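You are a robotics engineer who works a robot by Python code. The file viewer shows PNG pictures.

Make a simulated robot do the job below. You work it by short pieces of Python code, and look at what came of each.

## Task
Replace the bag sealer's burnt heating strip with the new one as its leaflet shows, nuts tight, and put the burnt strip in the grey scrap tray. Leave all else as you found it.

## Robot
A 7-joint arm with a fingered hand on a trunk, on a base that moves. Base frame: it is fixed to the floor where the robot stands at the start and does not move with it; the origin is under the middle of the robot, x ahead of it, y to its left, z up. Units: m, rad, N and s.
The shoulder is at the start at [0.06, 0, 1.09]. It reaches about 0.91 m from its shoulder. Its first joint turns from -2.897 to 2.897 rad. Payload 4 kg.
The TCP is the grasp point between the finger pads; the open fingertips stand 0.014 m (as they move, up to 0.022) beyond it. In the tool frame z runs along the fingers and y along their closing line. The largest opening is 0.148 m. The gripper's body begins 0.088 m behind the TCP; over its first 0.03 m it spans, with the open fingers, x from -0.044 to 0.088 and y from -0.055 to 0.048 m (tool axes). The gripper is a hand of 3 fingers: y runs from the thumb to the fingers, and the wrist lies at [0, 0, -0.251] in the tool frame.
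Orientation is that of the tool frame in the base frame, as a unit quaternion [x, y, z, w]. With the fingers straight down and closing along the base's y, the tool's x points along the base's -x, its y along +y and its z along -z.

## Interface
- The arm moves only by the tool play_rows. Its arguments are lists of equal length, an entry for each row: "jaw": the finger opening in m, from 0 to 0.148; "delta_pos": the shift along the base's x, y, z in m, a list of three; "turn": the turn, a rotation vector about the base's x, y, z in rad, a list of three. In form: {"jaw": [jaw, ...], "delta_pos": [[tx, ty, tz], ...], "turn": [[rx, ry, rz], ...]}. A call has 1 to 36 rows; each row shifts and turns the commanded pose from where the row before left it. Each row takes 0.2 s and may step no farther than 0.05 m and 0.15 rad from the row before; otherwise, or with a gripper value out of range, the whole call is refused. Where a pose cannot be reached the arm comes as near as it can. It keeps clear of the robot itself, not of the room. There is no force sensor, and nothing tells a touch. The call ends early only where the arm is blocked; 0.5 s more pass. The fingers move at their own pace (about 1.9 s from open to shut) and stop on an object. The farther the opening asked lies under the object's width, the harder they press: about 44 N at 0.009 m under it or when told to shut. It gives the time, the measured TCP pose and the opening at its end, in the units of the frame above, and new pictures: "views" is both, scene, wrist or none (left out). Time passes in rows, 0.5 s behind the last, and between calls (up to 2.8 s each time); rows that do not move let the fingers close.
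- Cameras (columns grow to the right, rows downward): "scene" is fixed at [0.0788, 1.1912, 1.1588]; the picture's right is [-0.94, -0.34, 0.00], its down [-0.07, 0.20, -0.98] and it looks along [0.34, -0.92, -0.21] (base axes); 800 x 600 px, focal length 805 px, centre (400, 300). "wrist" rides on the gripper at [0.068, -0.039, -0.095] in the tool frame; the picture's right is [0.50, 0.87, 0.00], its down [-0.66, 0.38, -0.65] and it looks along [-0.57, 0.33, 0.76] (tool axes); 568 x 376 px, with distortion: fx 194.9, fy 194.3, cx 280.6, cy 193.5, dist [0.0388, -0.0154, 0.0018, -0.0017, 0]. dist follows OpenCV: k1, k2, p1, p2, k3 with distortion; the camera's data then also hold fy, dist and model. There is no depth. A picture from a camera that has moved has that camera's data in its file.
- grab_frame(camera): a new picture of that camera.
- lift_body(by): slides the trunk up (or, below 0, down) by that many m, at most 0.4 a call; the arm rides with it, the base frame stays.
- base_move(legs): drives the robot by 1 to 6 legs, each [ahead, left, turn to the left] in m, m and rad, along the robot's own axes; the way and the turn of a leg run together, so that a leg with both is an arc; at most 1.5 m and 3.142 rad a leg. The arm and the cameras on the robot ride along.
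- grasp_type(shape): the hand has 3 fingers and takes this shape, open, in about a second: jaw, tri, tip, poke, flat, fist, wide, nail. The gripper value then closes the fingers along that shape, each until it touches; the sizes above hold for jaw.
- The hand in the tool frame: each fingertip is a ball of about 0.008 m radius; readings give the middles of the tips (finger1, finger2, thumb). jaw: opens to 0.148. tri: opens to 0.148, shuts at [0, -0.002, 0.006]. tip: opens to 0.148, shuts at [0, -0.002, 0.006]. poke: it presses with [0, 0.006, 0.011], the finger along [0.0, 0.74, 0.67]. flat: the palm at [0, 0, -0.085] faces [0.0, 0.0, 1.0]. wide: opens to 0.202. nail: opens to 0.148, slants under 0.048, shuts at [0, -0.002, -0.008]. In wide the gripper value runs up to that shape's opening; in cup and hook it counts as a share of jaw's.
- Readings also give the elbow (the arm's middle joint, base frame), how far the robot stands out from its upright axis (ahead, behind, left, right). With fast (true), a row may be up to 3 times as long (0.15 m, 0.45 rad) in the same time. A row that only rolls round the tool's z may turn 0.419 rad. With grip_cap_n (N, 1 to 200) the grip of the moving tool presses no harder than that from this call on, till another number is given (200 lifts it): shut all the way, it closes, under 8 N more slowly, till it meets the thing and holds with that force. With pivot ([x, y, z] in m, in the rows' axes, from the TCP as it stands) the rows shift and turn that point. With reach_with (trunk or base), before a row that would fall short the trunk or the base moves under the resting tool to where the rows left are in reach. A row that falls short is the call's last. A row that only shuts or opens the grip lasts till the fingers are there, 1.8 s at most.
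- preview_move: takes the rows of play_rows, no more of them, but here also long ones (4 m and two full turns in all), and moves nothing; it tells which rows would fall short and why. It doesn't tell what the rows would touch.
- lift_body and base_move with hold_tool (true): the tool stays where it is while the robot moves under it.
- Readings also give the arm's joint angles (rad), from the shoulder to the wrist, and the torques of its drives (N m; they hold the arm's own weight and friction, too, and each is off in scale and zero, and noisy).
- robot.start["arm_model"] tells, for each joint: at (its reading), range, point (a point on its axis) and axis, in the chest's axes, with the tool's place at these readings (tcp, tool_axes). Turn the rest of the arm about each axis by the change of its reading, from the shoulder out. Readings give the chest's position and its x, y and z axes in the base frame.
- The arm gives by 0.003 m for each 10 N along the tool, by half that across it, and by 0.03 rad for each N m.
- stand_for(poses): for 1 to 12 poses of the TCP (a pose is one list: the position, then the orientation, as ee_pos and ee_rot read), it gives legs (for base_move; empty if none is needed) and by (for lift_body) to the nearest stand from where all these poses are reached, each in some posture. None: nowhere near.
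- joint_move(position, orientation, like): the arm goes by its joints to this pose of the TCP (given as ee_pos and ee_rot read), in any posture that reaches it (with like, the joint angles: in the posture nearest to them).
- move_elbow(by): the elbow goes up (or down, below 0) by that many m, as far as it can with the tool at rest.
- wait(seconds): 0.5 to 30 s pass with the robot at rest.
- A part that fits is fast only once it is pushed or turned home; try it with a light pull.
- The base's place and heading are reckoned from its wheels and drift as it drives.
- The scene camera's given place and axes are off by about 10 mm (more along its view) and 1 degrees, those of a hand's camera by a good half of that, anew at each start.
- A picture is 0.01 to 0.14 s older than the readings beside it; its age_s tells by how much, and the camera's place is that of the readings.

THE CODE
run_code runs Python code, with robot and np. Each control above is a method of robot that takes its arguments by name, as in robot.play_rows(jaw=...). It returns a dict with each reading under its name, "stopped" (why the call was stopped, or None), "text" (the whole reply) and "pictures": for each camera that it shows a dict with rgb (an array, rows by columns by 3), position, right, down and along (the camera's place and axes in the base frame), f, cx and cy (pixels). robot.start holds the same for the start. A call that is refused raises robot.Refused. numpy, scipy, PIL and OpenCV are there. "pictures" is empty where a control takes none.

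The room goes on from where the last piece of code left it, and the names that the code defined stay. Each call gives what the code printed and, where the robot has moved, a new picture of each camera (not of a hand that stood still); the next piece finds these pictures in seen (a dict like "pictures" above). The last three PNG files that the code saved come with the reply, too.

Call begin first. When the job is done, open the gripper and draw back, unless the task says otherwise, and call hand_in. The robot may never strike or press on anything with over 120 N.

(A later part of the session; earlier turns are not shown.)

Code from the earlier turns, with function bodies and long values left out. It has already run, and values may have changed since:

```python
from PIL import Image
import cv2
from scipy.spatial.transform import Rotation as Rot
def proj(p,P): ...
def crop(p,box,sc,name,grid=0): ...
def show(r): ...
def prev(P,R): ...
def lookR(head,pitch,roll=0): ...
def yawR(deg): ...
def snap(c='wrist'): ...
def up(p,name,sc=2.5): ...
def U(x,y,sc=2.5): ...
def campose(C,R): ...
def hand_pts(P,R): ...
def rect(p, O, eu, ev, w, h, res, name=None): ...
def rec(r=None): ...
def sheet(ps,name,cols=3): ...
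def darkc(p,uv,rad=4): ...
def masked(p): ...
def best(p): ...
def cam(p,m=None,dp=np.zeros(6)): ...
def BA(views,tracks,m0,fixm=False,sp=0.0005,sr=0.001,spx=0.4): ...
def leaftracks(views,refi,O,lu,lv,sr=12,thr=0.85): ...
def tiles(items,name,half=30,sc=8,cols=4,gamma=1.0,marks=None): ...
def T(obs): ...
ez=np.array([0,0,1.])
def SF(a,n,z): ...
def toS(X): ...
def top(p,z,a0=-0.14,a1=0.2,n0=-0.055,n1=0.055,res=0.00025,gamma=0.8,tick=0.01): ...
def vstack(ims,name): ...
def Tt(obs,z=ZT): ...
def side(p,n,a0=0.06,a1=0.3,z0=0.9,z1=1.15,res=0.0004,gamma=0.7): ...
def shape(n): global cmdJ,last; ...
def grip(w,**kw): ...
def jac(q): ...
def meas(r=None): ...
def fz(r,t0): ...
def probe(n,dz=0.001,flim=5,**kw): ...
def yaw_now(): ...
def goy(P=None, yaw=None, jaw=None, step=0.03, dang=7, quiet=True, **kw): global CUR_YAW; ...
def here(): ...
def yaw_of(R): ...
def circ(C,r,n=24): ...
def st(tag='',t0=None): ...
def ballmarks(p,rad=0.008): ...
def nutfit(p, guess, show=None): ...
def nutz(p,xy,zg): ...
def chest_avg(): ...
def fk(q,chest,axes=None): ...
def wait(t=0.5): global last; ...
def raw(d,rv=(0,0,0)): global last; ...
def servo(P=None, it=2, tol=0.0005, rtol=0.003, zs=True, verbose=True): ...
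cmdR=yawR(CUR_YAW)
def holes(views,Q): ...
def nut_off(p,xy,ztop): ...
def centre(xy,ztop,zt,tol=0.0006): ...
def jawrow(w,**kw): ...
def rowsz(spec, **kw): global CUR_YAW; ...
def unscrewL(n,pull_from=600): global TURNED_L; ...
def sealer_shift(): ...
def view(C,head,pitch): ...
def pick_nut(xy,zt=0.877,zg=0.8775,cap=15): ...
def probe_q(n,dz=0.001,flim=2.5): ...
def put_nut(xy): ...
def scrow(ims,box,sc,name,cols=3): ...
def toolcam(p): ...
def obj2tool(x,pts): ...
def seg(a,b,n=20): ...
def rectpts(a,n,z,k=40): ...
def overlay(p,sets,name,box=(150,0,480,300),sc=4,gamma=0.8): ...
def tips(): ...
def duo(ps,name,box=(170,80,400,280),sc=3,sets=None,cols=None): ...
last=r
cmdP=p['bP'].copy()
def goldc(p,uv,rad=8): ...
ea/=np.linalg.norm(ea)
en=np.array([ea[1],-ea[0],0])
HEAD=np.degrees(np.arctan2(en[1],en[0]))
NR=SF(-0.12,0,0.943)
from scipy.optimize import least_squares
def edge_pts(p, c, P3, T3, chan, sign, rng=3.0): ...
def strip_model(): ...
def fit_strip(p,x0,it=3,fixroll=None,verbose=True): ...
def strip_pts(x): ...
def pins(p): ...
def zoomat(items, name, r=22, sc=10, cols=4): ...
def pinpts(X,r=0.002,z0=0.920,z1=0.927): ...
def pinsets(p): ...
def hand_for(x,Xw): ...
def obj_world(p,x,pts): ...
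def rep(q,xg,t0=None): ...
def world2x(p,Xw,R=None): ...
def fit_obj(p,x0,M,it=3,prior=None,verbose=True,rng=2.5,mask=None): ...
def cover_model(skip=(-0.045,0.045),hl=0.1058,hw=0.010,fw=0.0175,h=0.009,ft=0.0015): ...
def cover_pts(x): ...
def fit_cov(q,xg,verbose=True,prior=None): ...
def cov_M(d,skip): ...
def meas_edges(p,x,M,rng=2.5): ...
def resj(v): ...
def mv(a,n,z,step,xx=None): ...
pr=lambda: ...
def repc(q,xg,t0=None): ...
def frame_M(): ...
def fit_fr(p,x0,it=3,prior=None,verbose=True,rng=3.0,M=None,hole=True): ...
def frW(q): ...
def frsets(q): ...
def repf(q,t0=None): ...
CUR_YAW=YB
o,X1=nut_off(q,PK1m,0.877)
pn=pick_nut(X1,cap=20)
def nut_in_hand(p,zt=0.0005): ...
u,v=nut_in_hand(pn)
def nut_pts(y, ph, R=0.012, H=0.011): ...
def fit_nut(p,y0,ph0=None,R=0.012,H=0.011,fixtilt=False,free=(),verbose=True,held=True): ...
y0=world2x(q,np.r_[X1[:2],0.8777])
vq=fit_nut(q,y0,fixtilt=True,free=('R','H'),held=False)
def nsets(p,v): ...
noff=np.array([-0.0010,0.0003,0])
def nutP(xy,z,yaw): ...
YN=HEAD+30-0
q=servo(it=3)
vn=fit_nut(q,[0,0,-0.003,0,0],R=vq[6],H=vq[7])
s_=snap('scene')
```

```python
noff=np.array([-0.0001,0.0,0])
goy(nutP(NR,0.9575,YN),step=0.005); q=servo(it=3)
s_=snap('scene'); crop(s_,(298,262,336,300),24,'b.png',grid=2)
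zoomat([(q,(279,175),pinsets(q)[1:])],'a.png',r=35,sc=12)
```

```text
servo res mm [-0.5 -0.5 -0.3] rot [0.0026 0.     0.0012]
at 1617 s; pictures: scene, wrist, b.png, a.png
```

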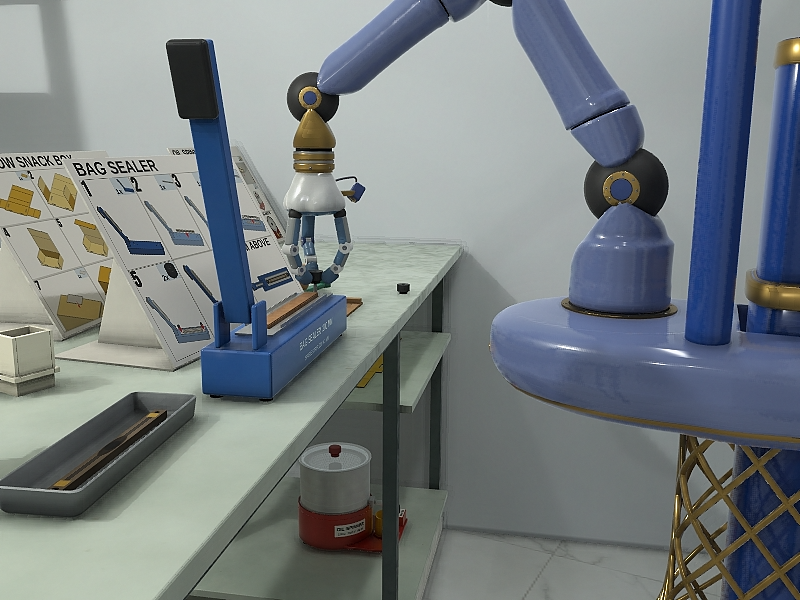

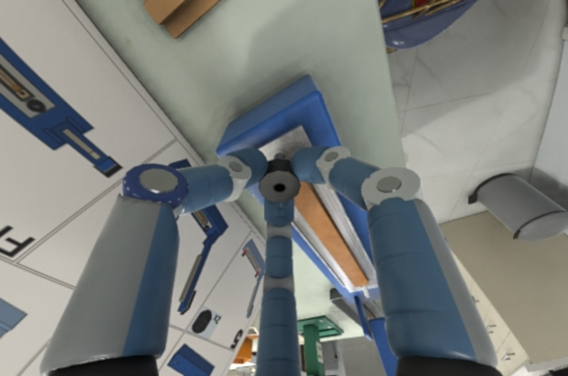

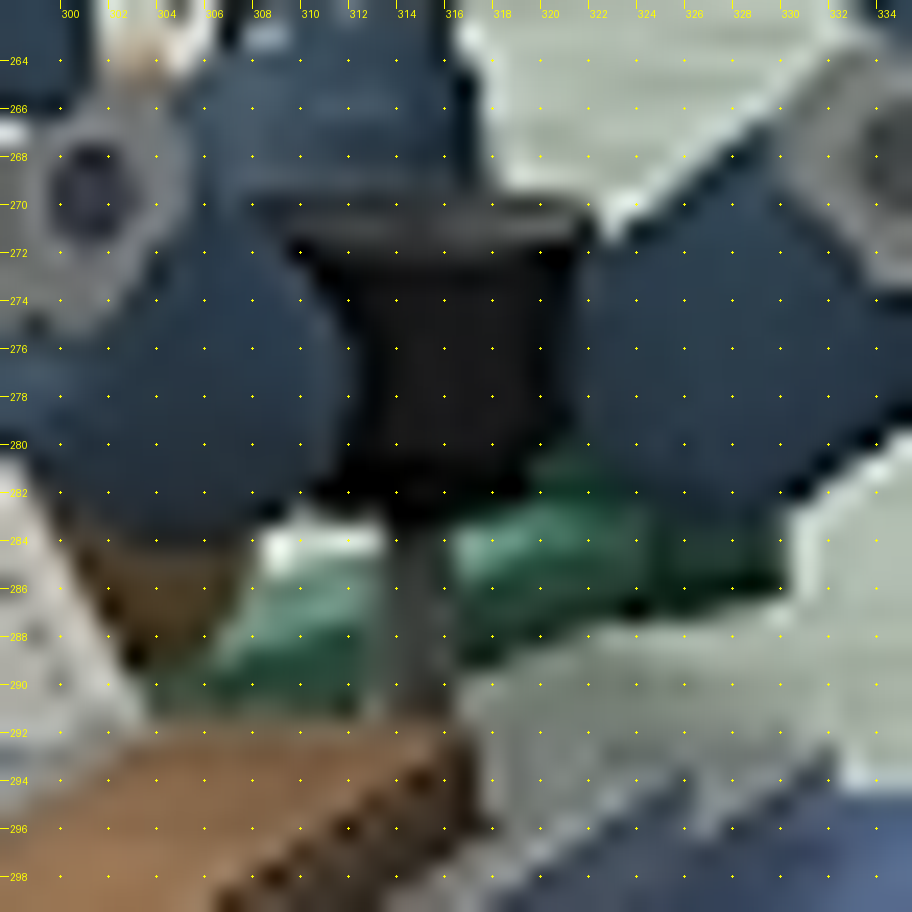

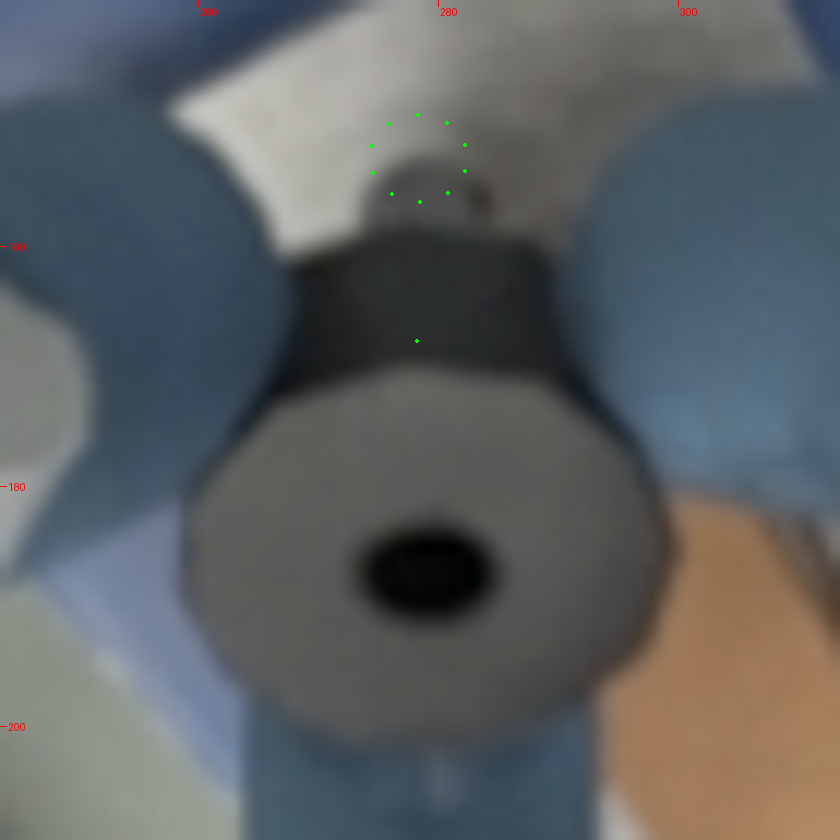

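```python
def holepx(p): return np.round(darkc(p,(279,187),8),1)
t0=np.array(last['joint torques'])
for i in range(11):
    goy(cmdP-ez*0.001); q=here(); F=fz(last,t0)
    print('z %.1f dxy %s F %.1f hole %s'%(q['bP'][2]*1e3,np.round((q['bP']-NR)[:2]*1e3,1),F,holepx(q)),tips())
    if F>2.5: break
s_=snap('scene'); crop(s_,(298,262,336,300),24,'b.png',grid=2)
zoomat([(q,(279,175),pinsets(q)[1:])],'a.png',r=35,sc=12)
```

```text
z 957.0 dxy [-0.2 -1.8] F 0.3 hole [279.  187.2] [[13.9, 7.8, 5.1], [-15.1, 8.1, 5.0], [-0.3, -17.6, 5.6]]
z 955.8 dxy [ 0.2 -2.1] F 0.3 hole [279.  187.1] [[13.9, 7.8, 5.1], [-14.5, 7.7, 5.3], [-0.3, -17.6, 5.6]]
z 954.4 dxy [ 0.8 -1.5] F 0.4 hole [279.1 187.1] [[13.9, 7.8, 5.1], [-14.5, 7.7, 5.3], [-0.3, -17.6, 5.6]]
z 952.8 dxy [-0.7 -0.4] F 0.6 hole [279.1 187.1] [[13.9, 7.8, 5.1], [-14.5, 7.7, 5.3], [-0.3, -17.6, 5.6]]
z 952.0 dxy [-1.3 -1.2] F 1.0 hole [279.  187.2] [[13.9, 7.8, 5.1], [-14.5, 7.7, 5.3], [-0.3, -17.6, 5.6]]
z 950.7 dxy [ 0.  -0.8] F -0.5 hole [278.9 187.2] [[13.9, 7.8, 5.1], [-14.5, 7.7, 5.3], [-0.3, -17.6, 5.6]]
z 949.2 dxy [ 0.7 -1.1] F -0.0 hole [278.9 187.2] [[13.9, 7.8, 5.1], [-14.5, 7.7, 5.3], [-0.3, -17.6, 5.6]]
z 947.9 dxy [ 0.1 -0.7] F 0.7 hole [278.9 187.2] [[13.9, 7.8, 5.1], [-14.5, 7.7, 5.3], [-0.3, -17.6, 5.6]]
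z 947.9 dxy [ 0.1 -0.9] F 1.0 hole [278.7 187.3] [[13.9, 7.8, 5.1], [-14.5, 7.7, 5.3], [-0.3, -17.6, 5.6]]
z 945.9 dxy [-0.3 -0.8] F 0.0 hole [278.9 187.3] [[13.9, 7.8, 5.1], [-14.5, 7.7, 5.3], [-0.3, -17.6, 5.6]]
z 946.2 dxy [-1.2 -2.2] F 0.6 hole [278.9 187.4] [[13.9, 7.8, 5.1], [-14.7, 8.8, 5.7], [-0.3, -17.6, 5.6]]
at 1631 s; pictures: scene, wrist, b.png, a.png
```

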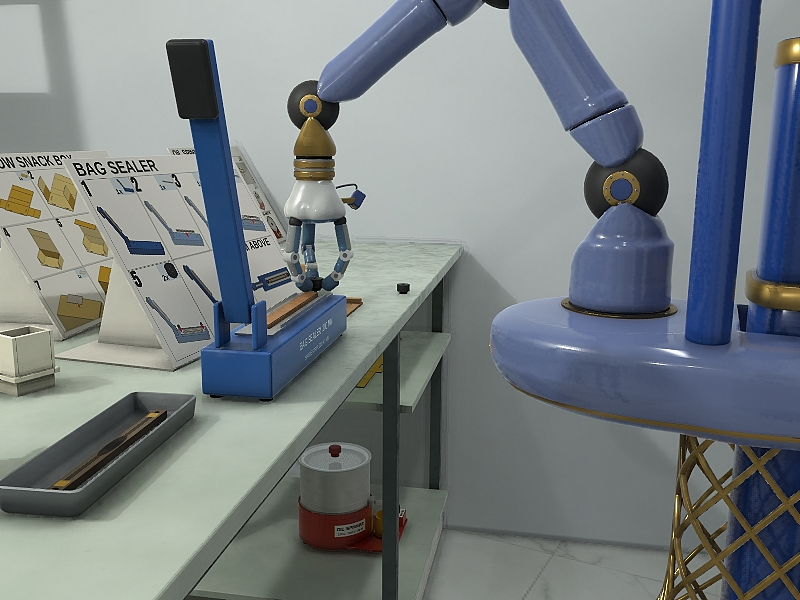

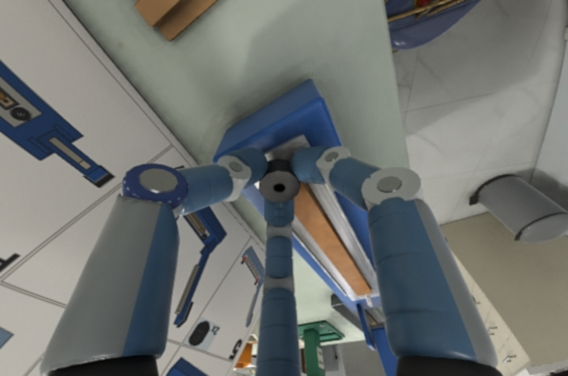

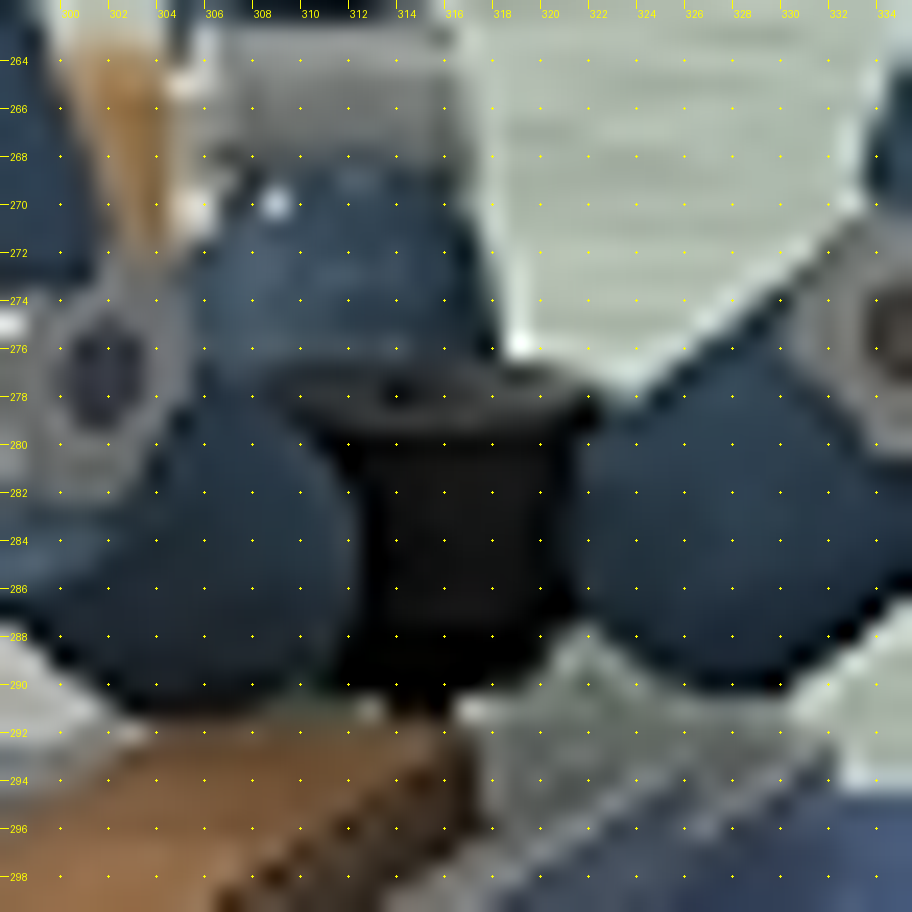

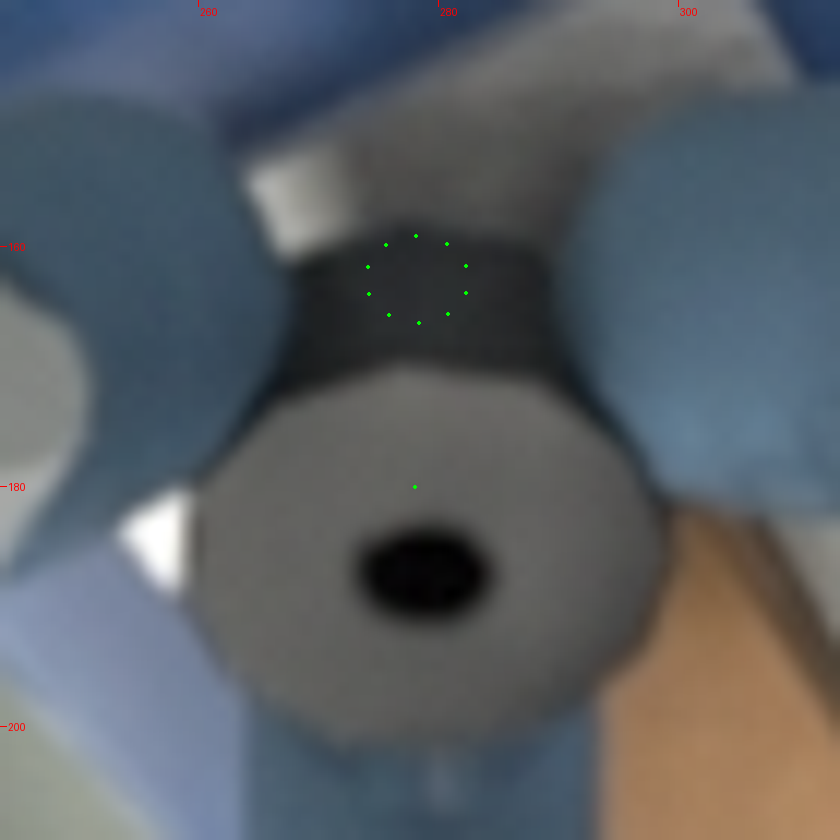

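```python
goy(cmdP+ez*0.0005); grip(0.036); cmdP_old=cmdP.copy()
goy(np.r_[NR[:2],0.9468]); q=servo(it=2)
print(nutz(q,NR,0.946), nut_off(q,NR,0.946))
vv=fit_nut(q,world2x(q,np.r_[NR[:2],0.946]),R=vq[6],H=vq[7],fixtilt=True); print(toS(q['bP']+q['bR'].apply(vv[:3]))*1e3)
s_=snap('scene'); crop(s_,(298,262,336,300),24,'b.png',grid=2)
zoomat([(q,(279,175),pinsets(q)[1:])],'a.png',r=35,sc=12)
```

```text
grip 0.036 -> 0.036 [[0.0221, 0.0133, 0.0049], [-0.0219, 0.0137, 0.0058], [0.0002, -0.0256, 0.0064]]
servo res mm [-0.8  0.2  0.7] rot [ 0.0024  0.0002 -0.0001]
(np.float64(0.9461874142750575), np.float64(0.00045789910784233267)) (array([0.0004, 0.0001]), array([0.6119, 0.1354, 0.946 ]))
nut top [-1.81  0.09  3.35] tilt [ 0.2 -0.1] ph 29.9 R 12.16 H 14.36 rms 0.45 n 22 bottom [-1.83  0.04 20.85]
[-118.6897    0.8094  944.1962]
at 1636 s; pictures: scene, wrist, b.png, a.png
```

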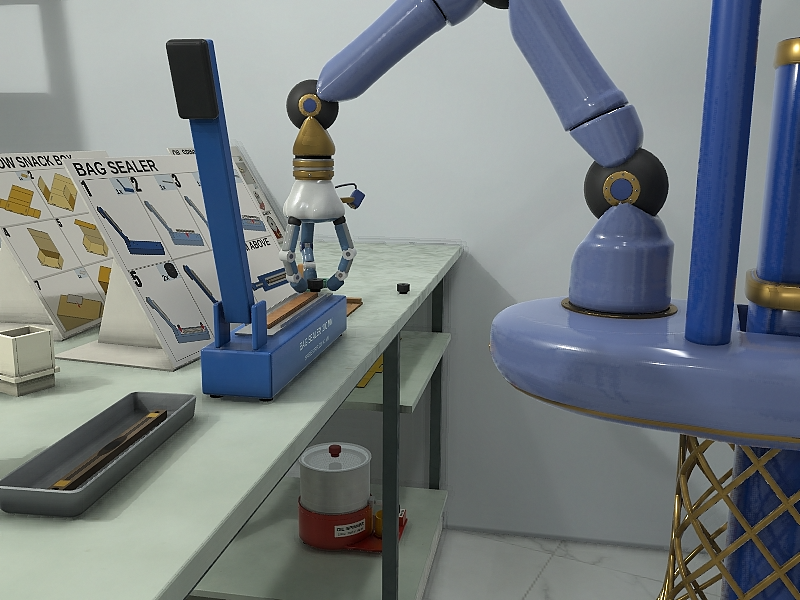

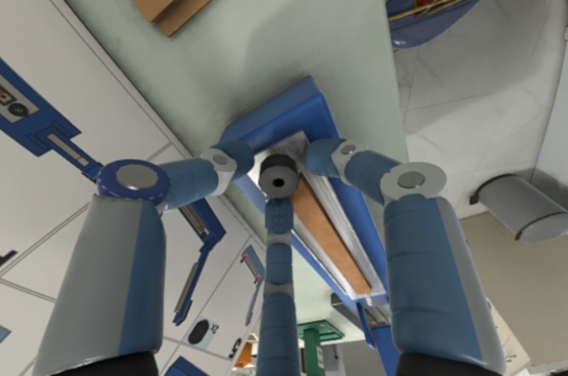

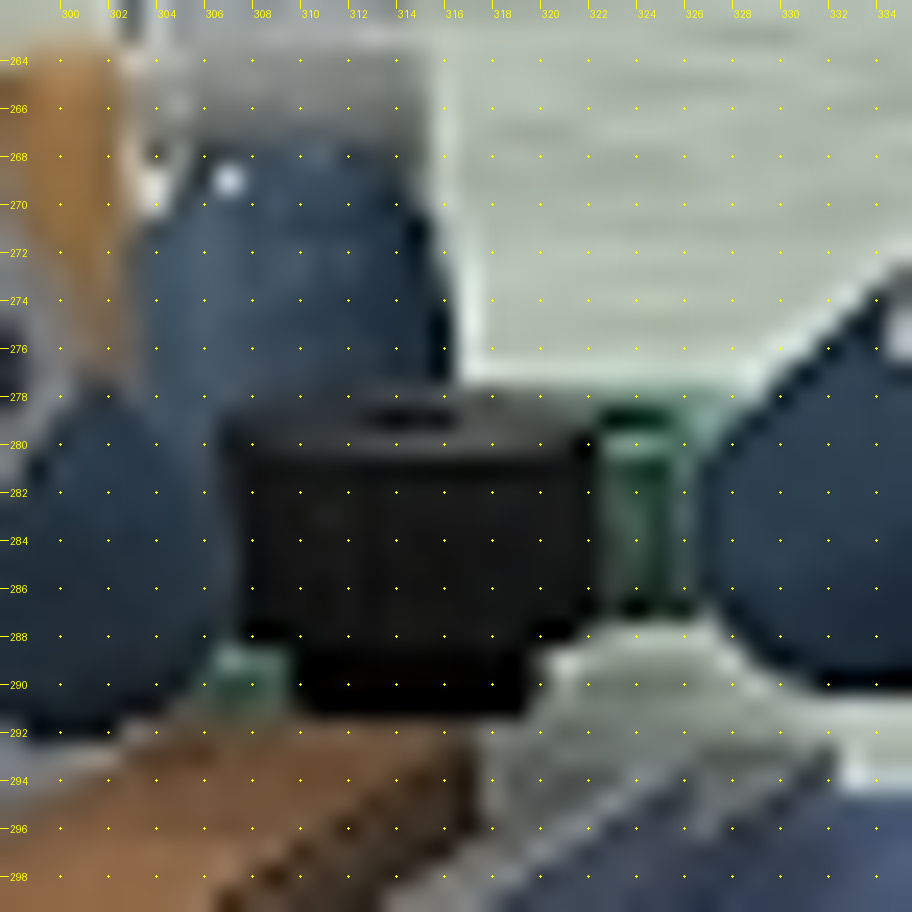

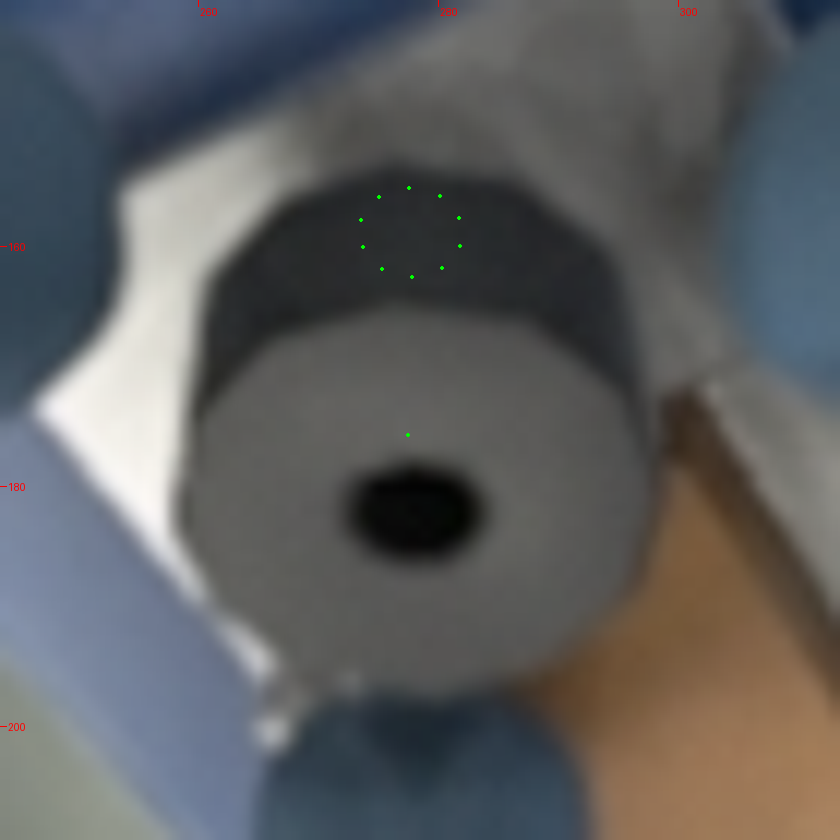

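```python
TR=0
def strokeR(y_end,chunk=45,dz_per=0.001/360,lim=0.3,verbose=True):
    global TR
    log=[]
    while CUR_YAW>y_end+1e-6:
        d=min(chunk,CUR_YAW-y_end); n=int(np.ceil(d/8))
        dz=-dz_per*d if cmdP[2]-dz_per*d>0.9463 else 0
        rowsz([(0,dz/n,-d/n)]*n); TR+=d
        P,R=meas(); lag=np.degrees((R*cmdR.inv()).as_rotvec()[2]); t7=last['joint torques'][6]
        log.append('%d:t7 %.2f lag %.1f z %.1f w %.1f'%(TR,t7,lag,P[2]*1e3,last['grip_width']*1e3))
        if abs(t7)>lim or last['stopped']: break
    if verbose: print(' | '.join(log))
    return t7
def pull(n=4):
    wait(0.5); t0=np.array(last['joint torques']); z0=meas()[0][2]; rowsz([(0,0.001,0)]*n); z1=meas()[0][2]; F=fz(last,t0)
    print('pull rise %.1f F %.1f'%((z1-z0)*1e3,F),tips()); rowsz([(0,-0.002,0)]*(n//2)); return F
goy(yaw=50); centre(NR,0.946,0.9470)
jawrow(0.0,grip_cap_n=20); st()
strokeR(-130); pull(); q=here(); print(holepx(q))
```

```text
yaw 50.0/49.9 S [-120.3   -0.6  945.1] d [-0.5 -0.4 -1.7] w 0.0209 tau [-0.25, -15.16, 1.13, -5.17, 0.02, 0.27, 0.05]  tr [16.0, 16.0, 16.6] tz [6.1, 5.3, 5.1]
45:t7 0.04 lag -0.2 z 945.0 w 20.9 | 90:t7 0.00 lag -0.3 z 944.9 w 20.9 | 135:t7 0.03 lag -0.4 z 944.4 w 21.2 | 180:t7 0.04 lag -0.0 z 943.9 w 21.1
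pull rise 1.9 F -11.5 [[15.2, 7.7, 4.7], [-13.7, 8.1, 5.3], [0.6, -16.6, 5.1]]
[280.3 183.9]
at 1648 s; pictures: scene, wrist
```

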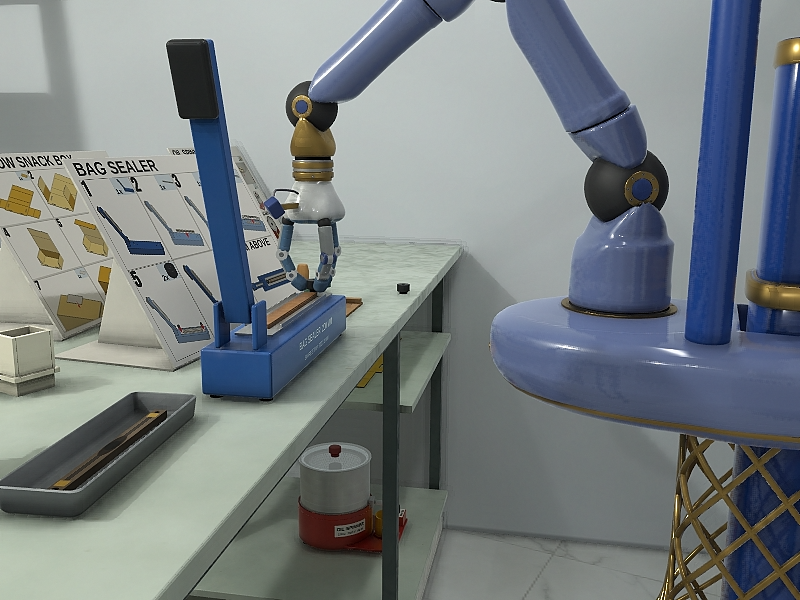

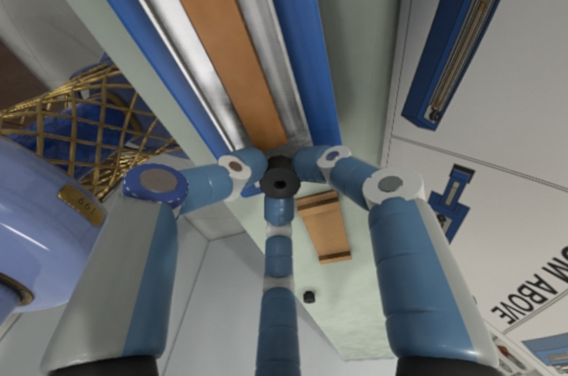

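```python
def backR(y_to=50,z=0.9472):
    jawrow(0.035); p=here(); raw([0,0,z-p['bP'][2]]); cmdP[2]=z
    d=y_to-CUR_YAW; n=int(np.ceil(abs(d)/8.2)); rowsz([(0.035,0,d/n)]*n)
    zt=0.9462-min(TR/360,4)*0.001
    p,o,dz=centre(NR,zt,z); print('TR',TR,'nutz %.1f'%(nutz(p,NR,zt)[0]*1e3),'off',np.round(o*1e3,1),'dz %.1f'%(dz*1e3)); return p
strokeR(-215)
for k in range(3):
    p=backR(); jawrow(0.0,grip_cap_n=20); t7=strokeR(-215)
    if abs(t7)>0.3: break
p=backR()
s_=snap('scene'); crop(s_,(298,262,336,300),24,'b.png',grid=2)
```

```text
225:t7 0.07 lag -0.4 z 945.3 w 20.8 | 265:t7 -0.01 lag -0.3 z 944.7 w 20.9
TR 265.0 nutz 945.9 off [0.9 0.1] dz -0.6
310:t7 0.06 lag -0.3 z 947.5 w 20.2 | 355:t7 -0.01 lag -0.5 z 946.7 w 20.1 | 400:t7 0.01 lag -0.3 z 947.2 w 20.6 | 445:t7 0.03 lag -0.1 z 947.4 w 20.2 | 490:t7 0.06 lag -0.4 z 947.1 w 20.3 | 530:t7 0.02 lag -0.3 z 947.2 w 20.3
TR 530.0 nutz 944.6 off [ 0.5 -0.2] dz 0.1
575:t7 0.03 lag -0.5 z 946.3 w 19.4 | 620:t7 0.04 lag -0.1 z 946.5 w 19.4 | 665:t7 0.00 lag -0.1 z 946.2 w 19.2 | 710:t7 0.00 lag -0.3 z 946.1 w 19.1 | 755:t7 0.03 lag -0.3 z 945.8 w 19.1 | 795:t7 0.05 lag -0.3 z 945.9 w 19.1
TR 795.0 nutz 944.1 off [0.8 0.7] dz 0.7
840:t7 0.05 lag -0.3 z 946.8 w 18.4 | 885:t7 0.00 lag -0.4 z 947.1 w 18.8 | 930:t7 0.07 lag -0.1 z 946.5 w 18.3 | 975:t7 0.04 lag -0.2 z 946.9 w 18.2 | 1020:t7 0.05 lag -0.2 z 947.2 w 17.8 | 1060:t7 0.06 lag -0.5 z 946.9 w 17.9
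TR 1060.0 nutz 944.1 off [-0.9 -0.5] dz -0.8
at 1723 s; pictures: scene, wrist, b.png
```

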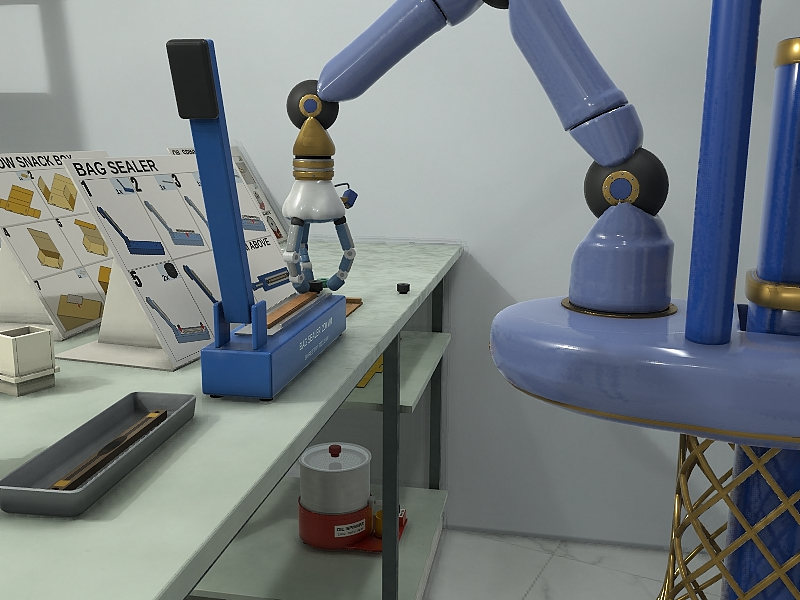

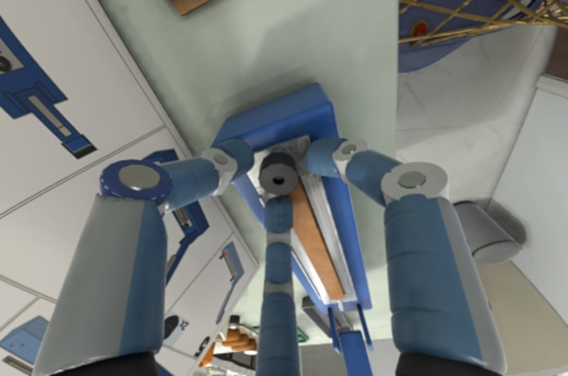

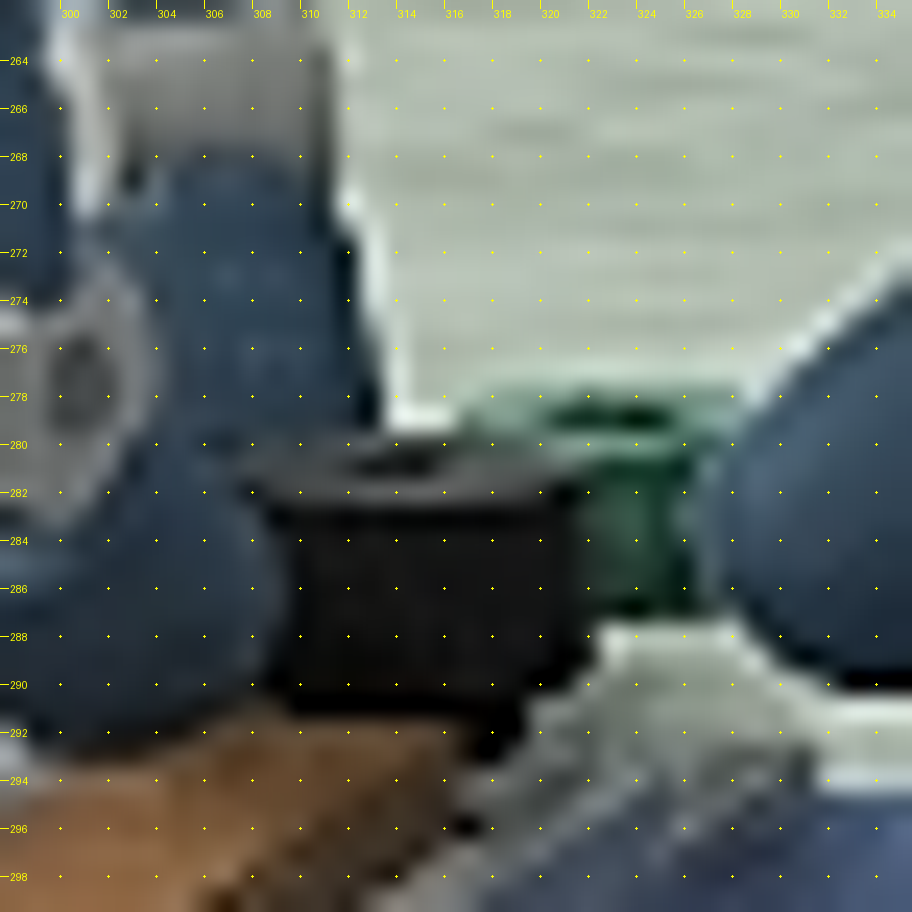

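```python
raw([0,0,-0.001]); cmdP[2]-=0.001
jawrow(0.0,grip_cap_n=20); t7=strokeR(-215,chunk=30,lim=0.25)
if abs(t7)<0.25:
    p=backR(z=0.9462); jawrow(0.0,grip_cap_n=20); t7=strokeR(-215,chunk=16,lim=0.25)
q=here(); st()
s_=snap('scene'); crop(s_,(298,262,336,300),24,'b.png',grid=2)
```

```text
1090:t7 0.06 lag -0.4 z 945.2 w 17.5 | 1120:t7 0.02 lag -0.2 z 945.4 w 17.5 | 1150:t7 0.00 lag -0.1 z 945.6 w 17.6 | 1180:t7 0.04 lag -0.4 z 945.5 w 17.6 | 1210:t7 -0.03 lag -0.5 z 945.3 w 17.6 | 1240:t7 0.07 lag -0.3 z 946.1 w 17.6 | 1270:t7 0.03 lag -0.3 z 945.8 w 17.6 | 1300:t7 0.06 lag -0.0 z 946.0 w 18.0 | 1325:t7 0.07 lag -0.4 z 946.0 w 18.3
TR 1325.0 nutz 942.7 off [ 0.  -0.5] dz -0.1
1341:t7 0.02 lag -0.1 z 945.5 w 17.5 | 1357:t7 0.07 lag -0.2 z 945.2 w 17.5 | 1373:t7 0.05 lag -0.2 z 945.1 w 17.5 | 1389:t7 0.09 lag -0.3 z 944.7 w 17.1 | 1405:t7 0.05 lag -0.4 z 945.1 w 17.8 | 1421:t7 0.12 lag -0.2 z 944.4 w 17.8 | 1437:t7 0.09 lag -0.3 z 945.4 w 17.8 | 1453:t7 0.08 lag -0.1 z 945.5 w 17.4 | 1469:t7 0.04 lag -0.3 z 945.2 w 17.4 | 1485:t7 0.07 lag -0.3 z 945.1 w 17.4 | 1501:t7 0.08 lag -0.1 z 945.0 w 17.6 | 1517:t7 0.01 lag -0.3 z 945.5 w 17.5 | 1533:t7 0.12 lag -0.2 z 945.3 w 17.2 | 1549:t7 0.06 lag -0.1 z 945.4 w 17.1 | 1565:t7 0.10 lag -0.2 z 945.6 w 17.1 | 1581:t7 0.08 lag 0.1 z 945.2 w 17.1 | 1590:t7 0.09 lag -0.1 z 945.3 w 17.1
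 yaw -215.0/-215.0 S [-120.1    0.6  945.6] d [ 0.6 -0.  -0.6] w 0.0171 tau [1.63, -14.99, -4.76, -5.79, -0.62, -0.59, 0.09]  tr [17.7, 15.8, 16.8] tz [5.8, 6.3, 5.1]
at 1760 s; pictures: scene, wrist, b.png
```

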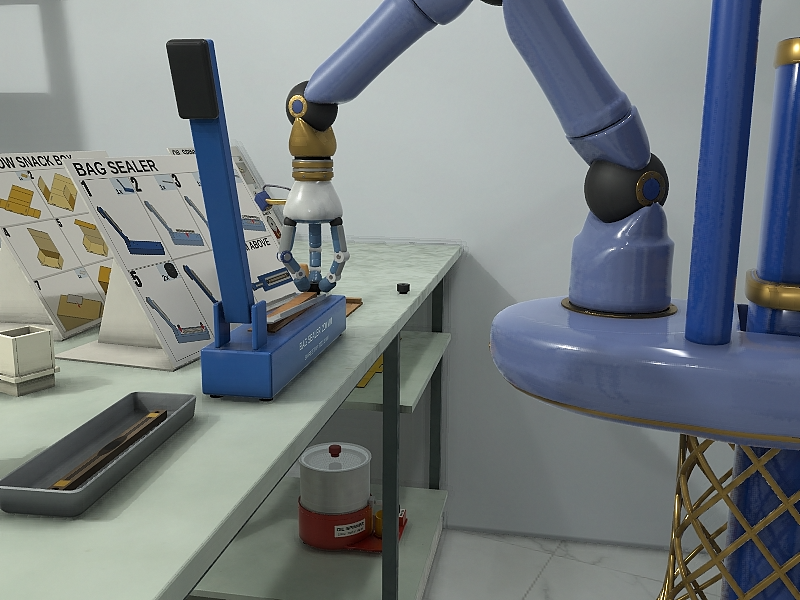

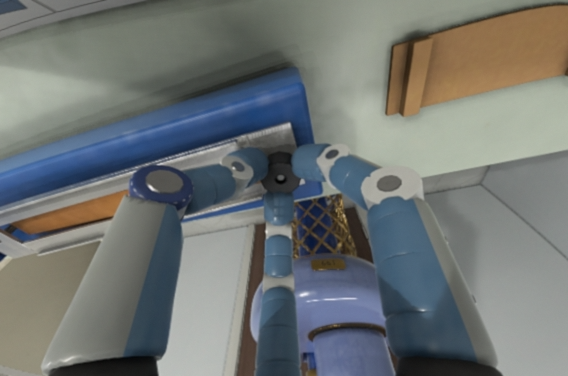

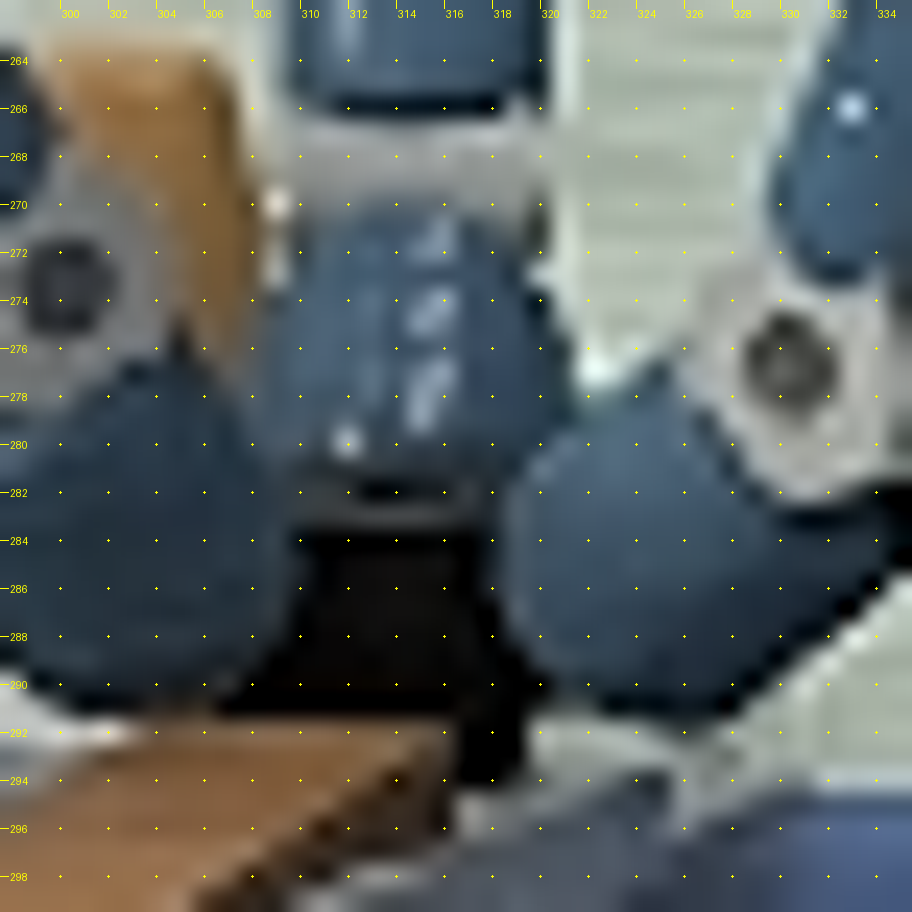

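```python
crop(s_,(235,250,355,345),10,'b.png')
Image.fromarray(q['rgb']).crop((0,100,320,300)).resize((1600,1000),Image.LANCZOS).save('a.png'); print(sealer_shift())
```

```text
[(0.04, -0.0, 0.99), (0.34, -0.15, 0.99), (-0.28, -0.2, 0.85)]
at 1760 s; pictures: b.png, a.png
```

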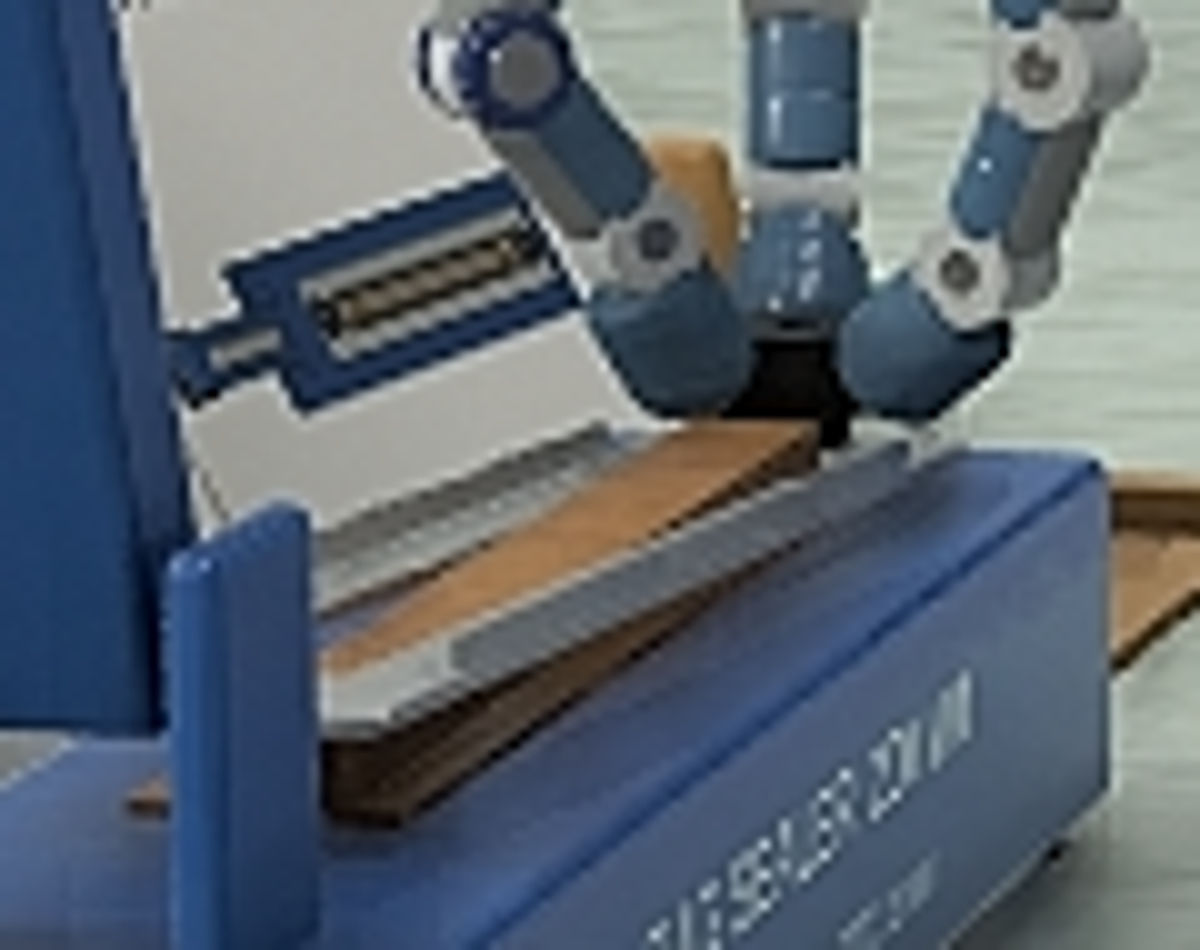

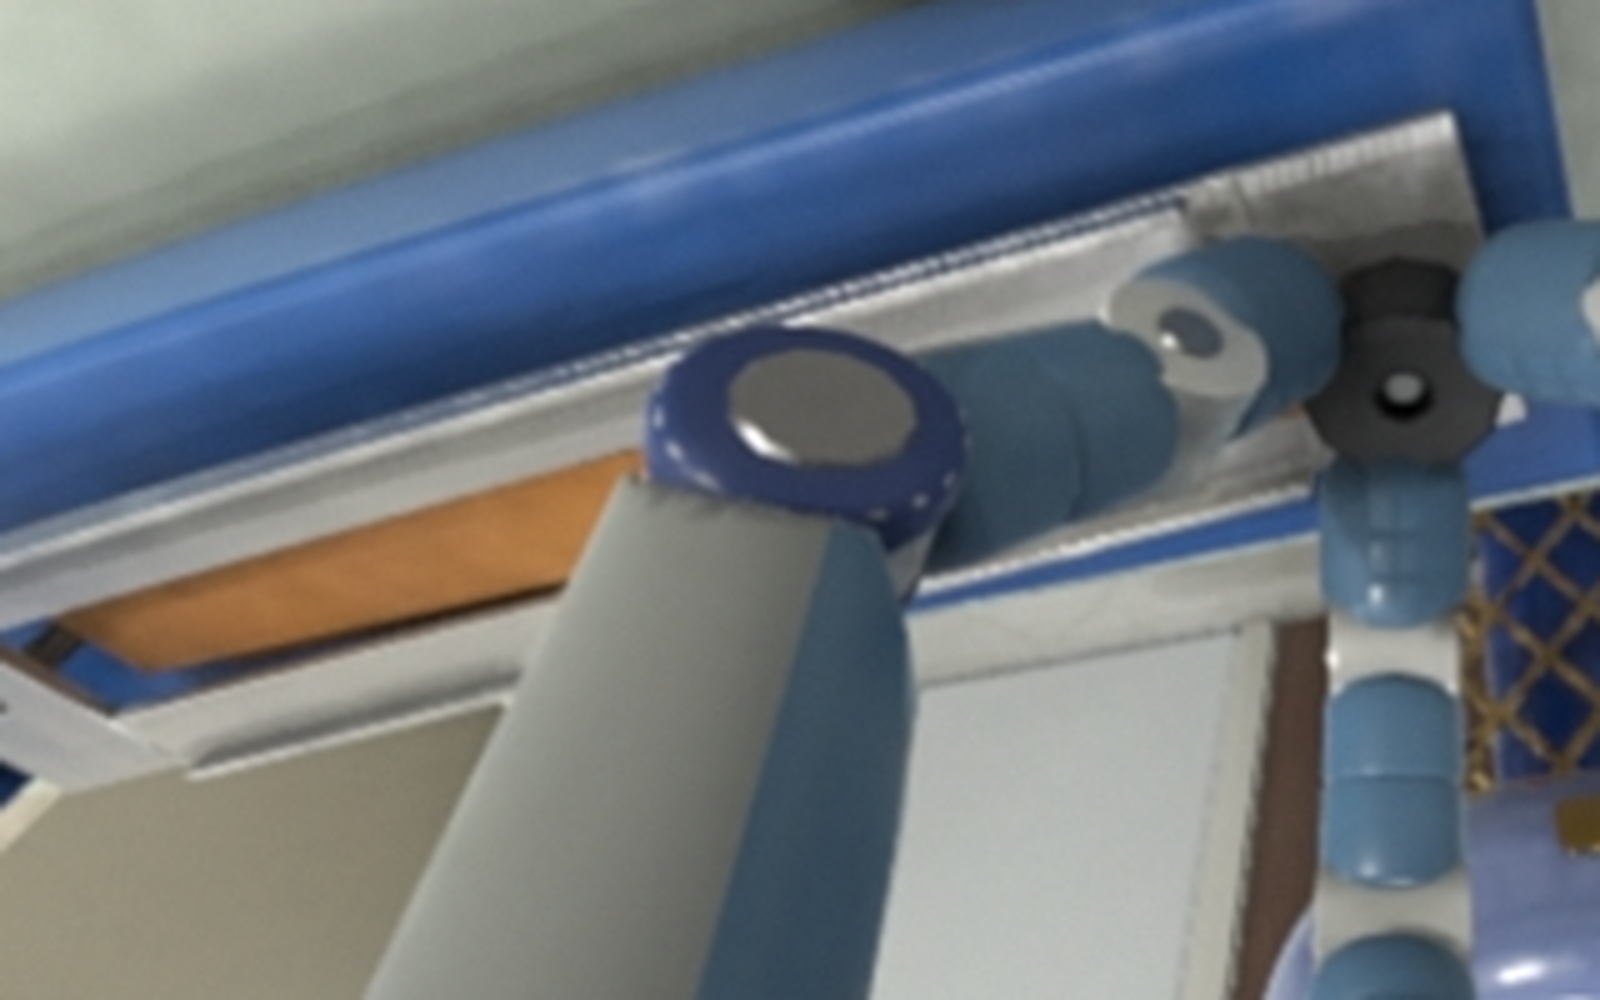

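```python
ims=[]
for k in range(6):
    rowsz([(0,0,7.5)]*4); TR-=30; ims.append(snap('scene')); print(TR,last['joint torques'],last['grip_width'])
scrow(ims,(235,275,345,345),6,'b.png',cols=3)
```

```text
1560.0 [0.99, -15.82, -3.21, -5.82, -0.46, 0.18, 0.0] 0.0171
1530.0 [1.02, -16.51, -2.67, -7.51, -0.32, -0.71, -0.01] 0.0168
1500.0 [-0.6, -16.31, 0.0, -7.49, 0.37, -0.61, 0.0] 0.0168
1470.0 [-1.35, -16.47, 1.22, -7.03, 0.59, -0.58, -0.02] 0.0168
1440.0 [-2.02, -16.0, 1.85, -6.02, 0.83, -0.03, -0.03] 0.0172
1410.0 [-1.58, -15.48, 1.51, -5.34, 0.58, 0.42, -0.06] 0.017
at 1768 s; pictures: scene, wrist, b.png
```

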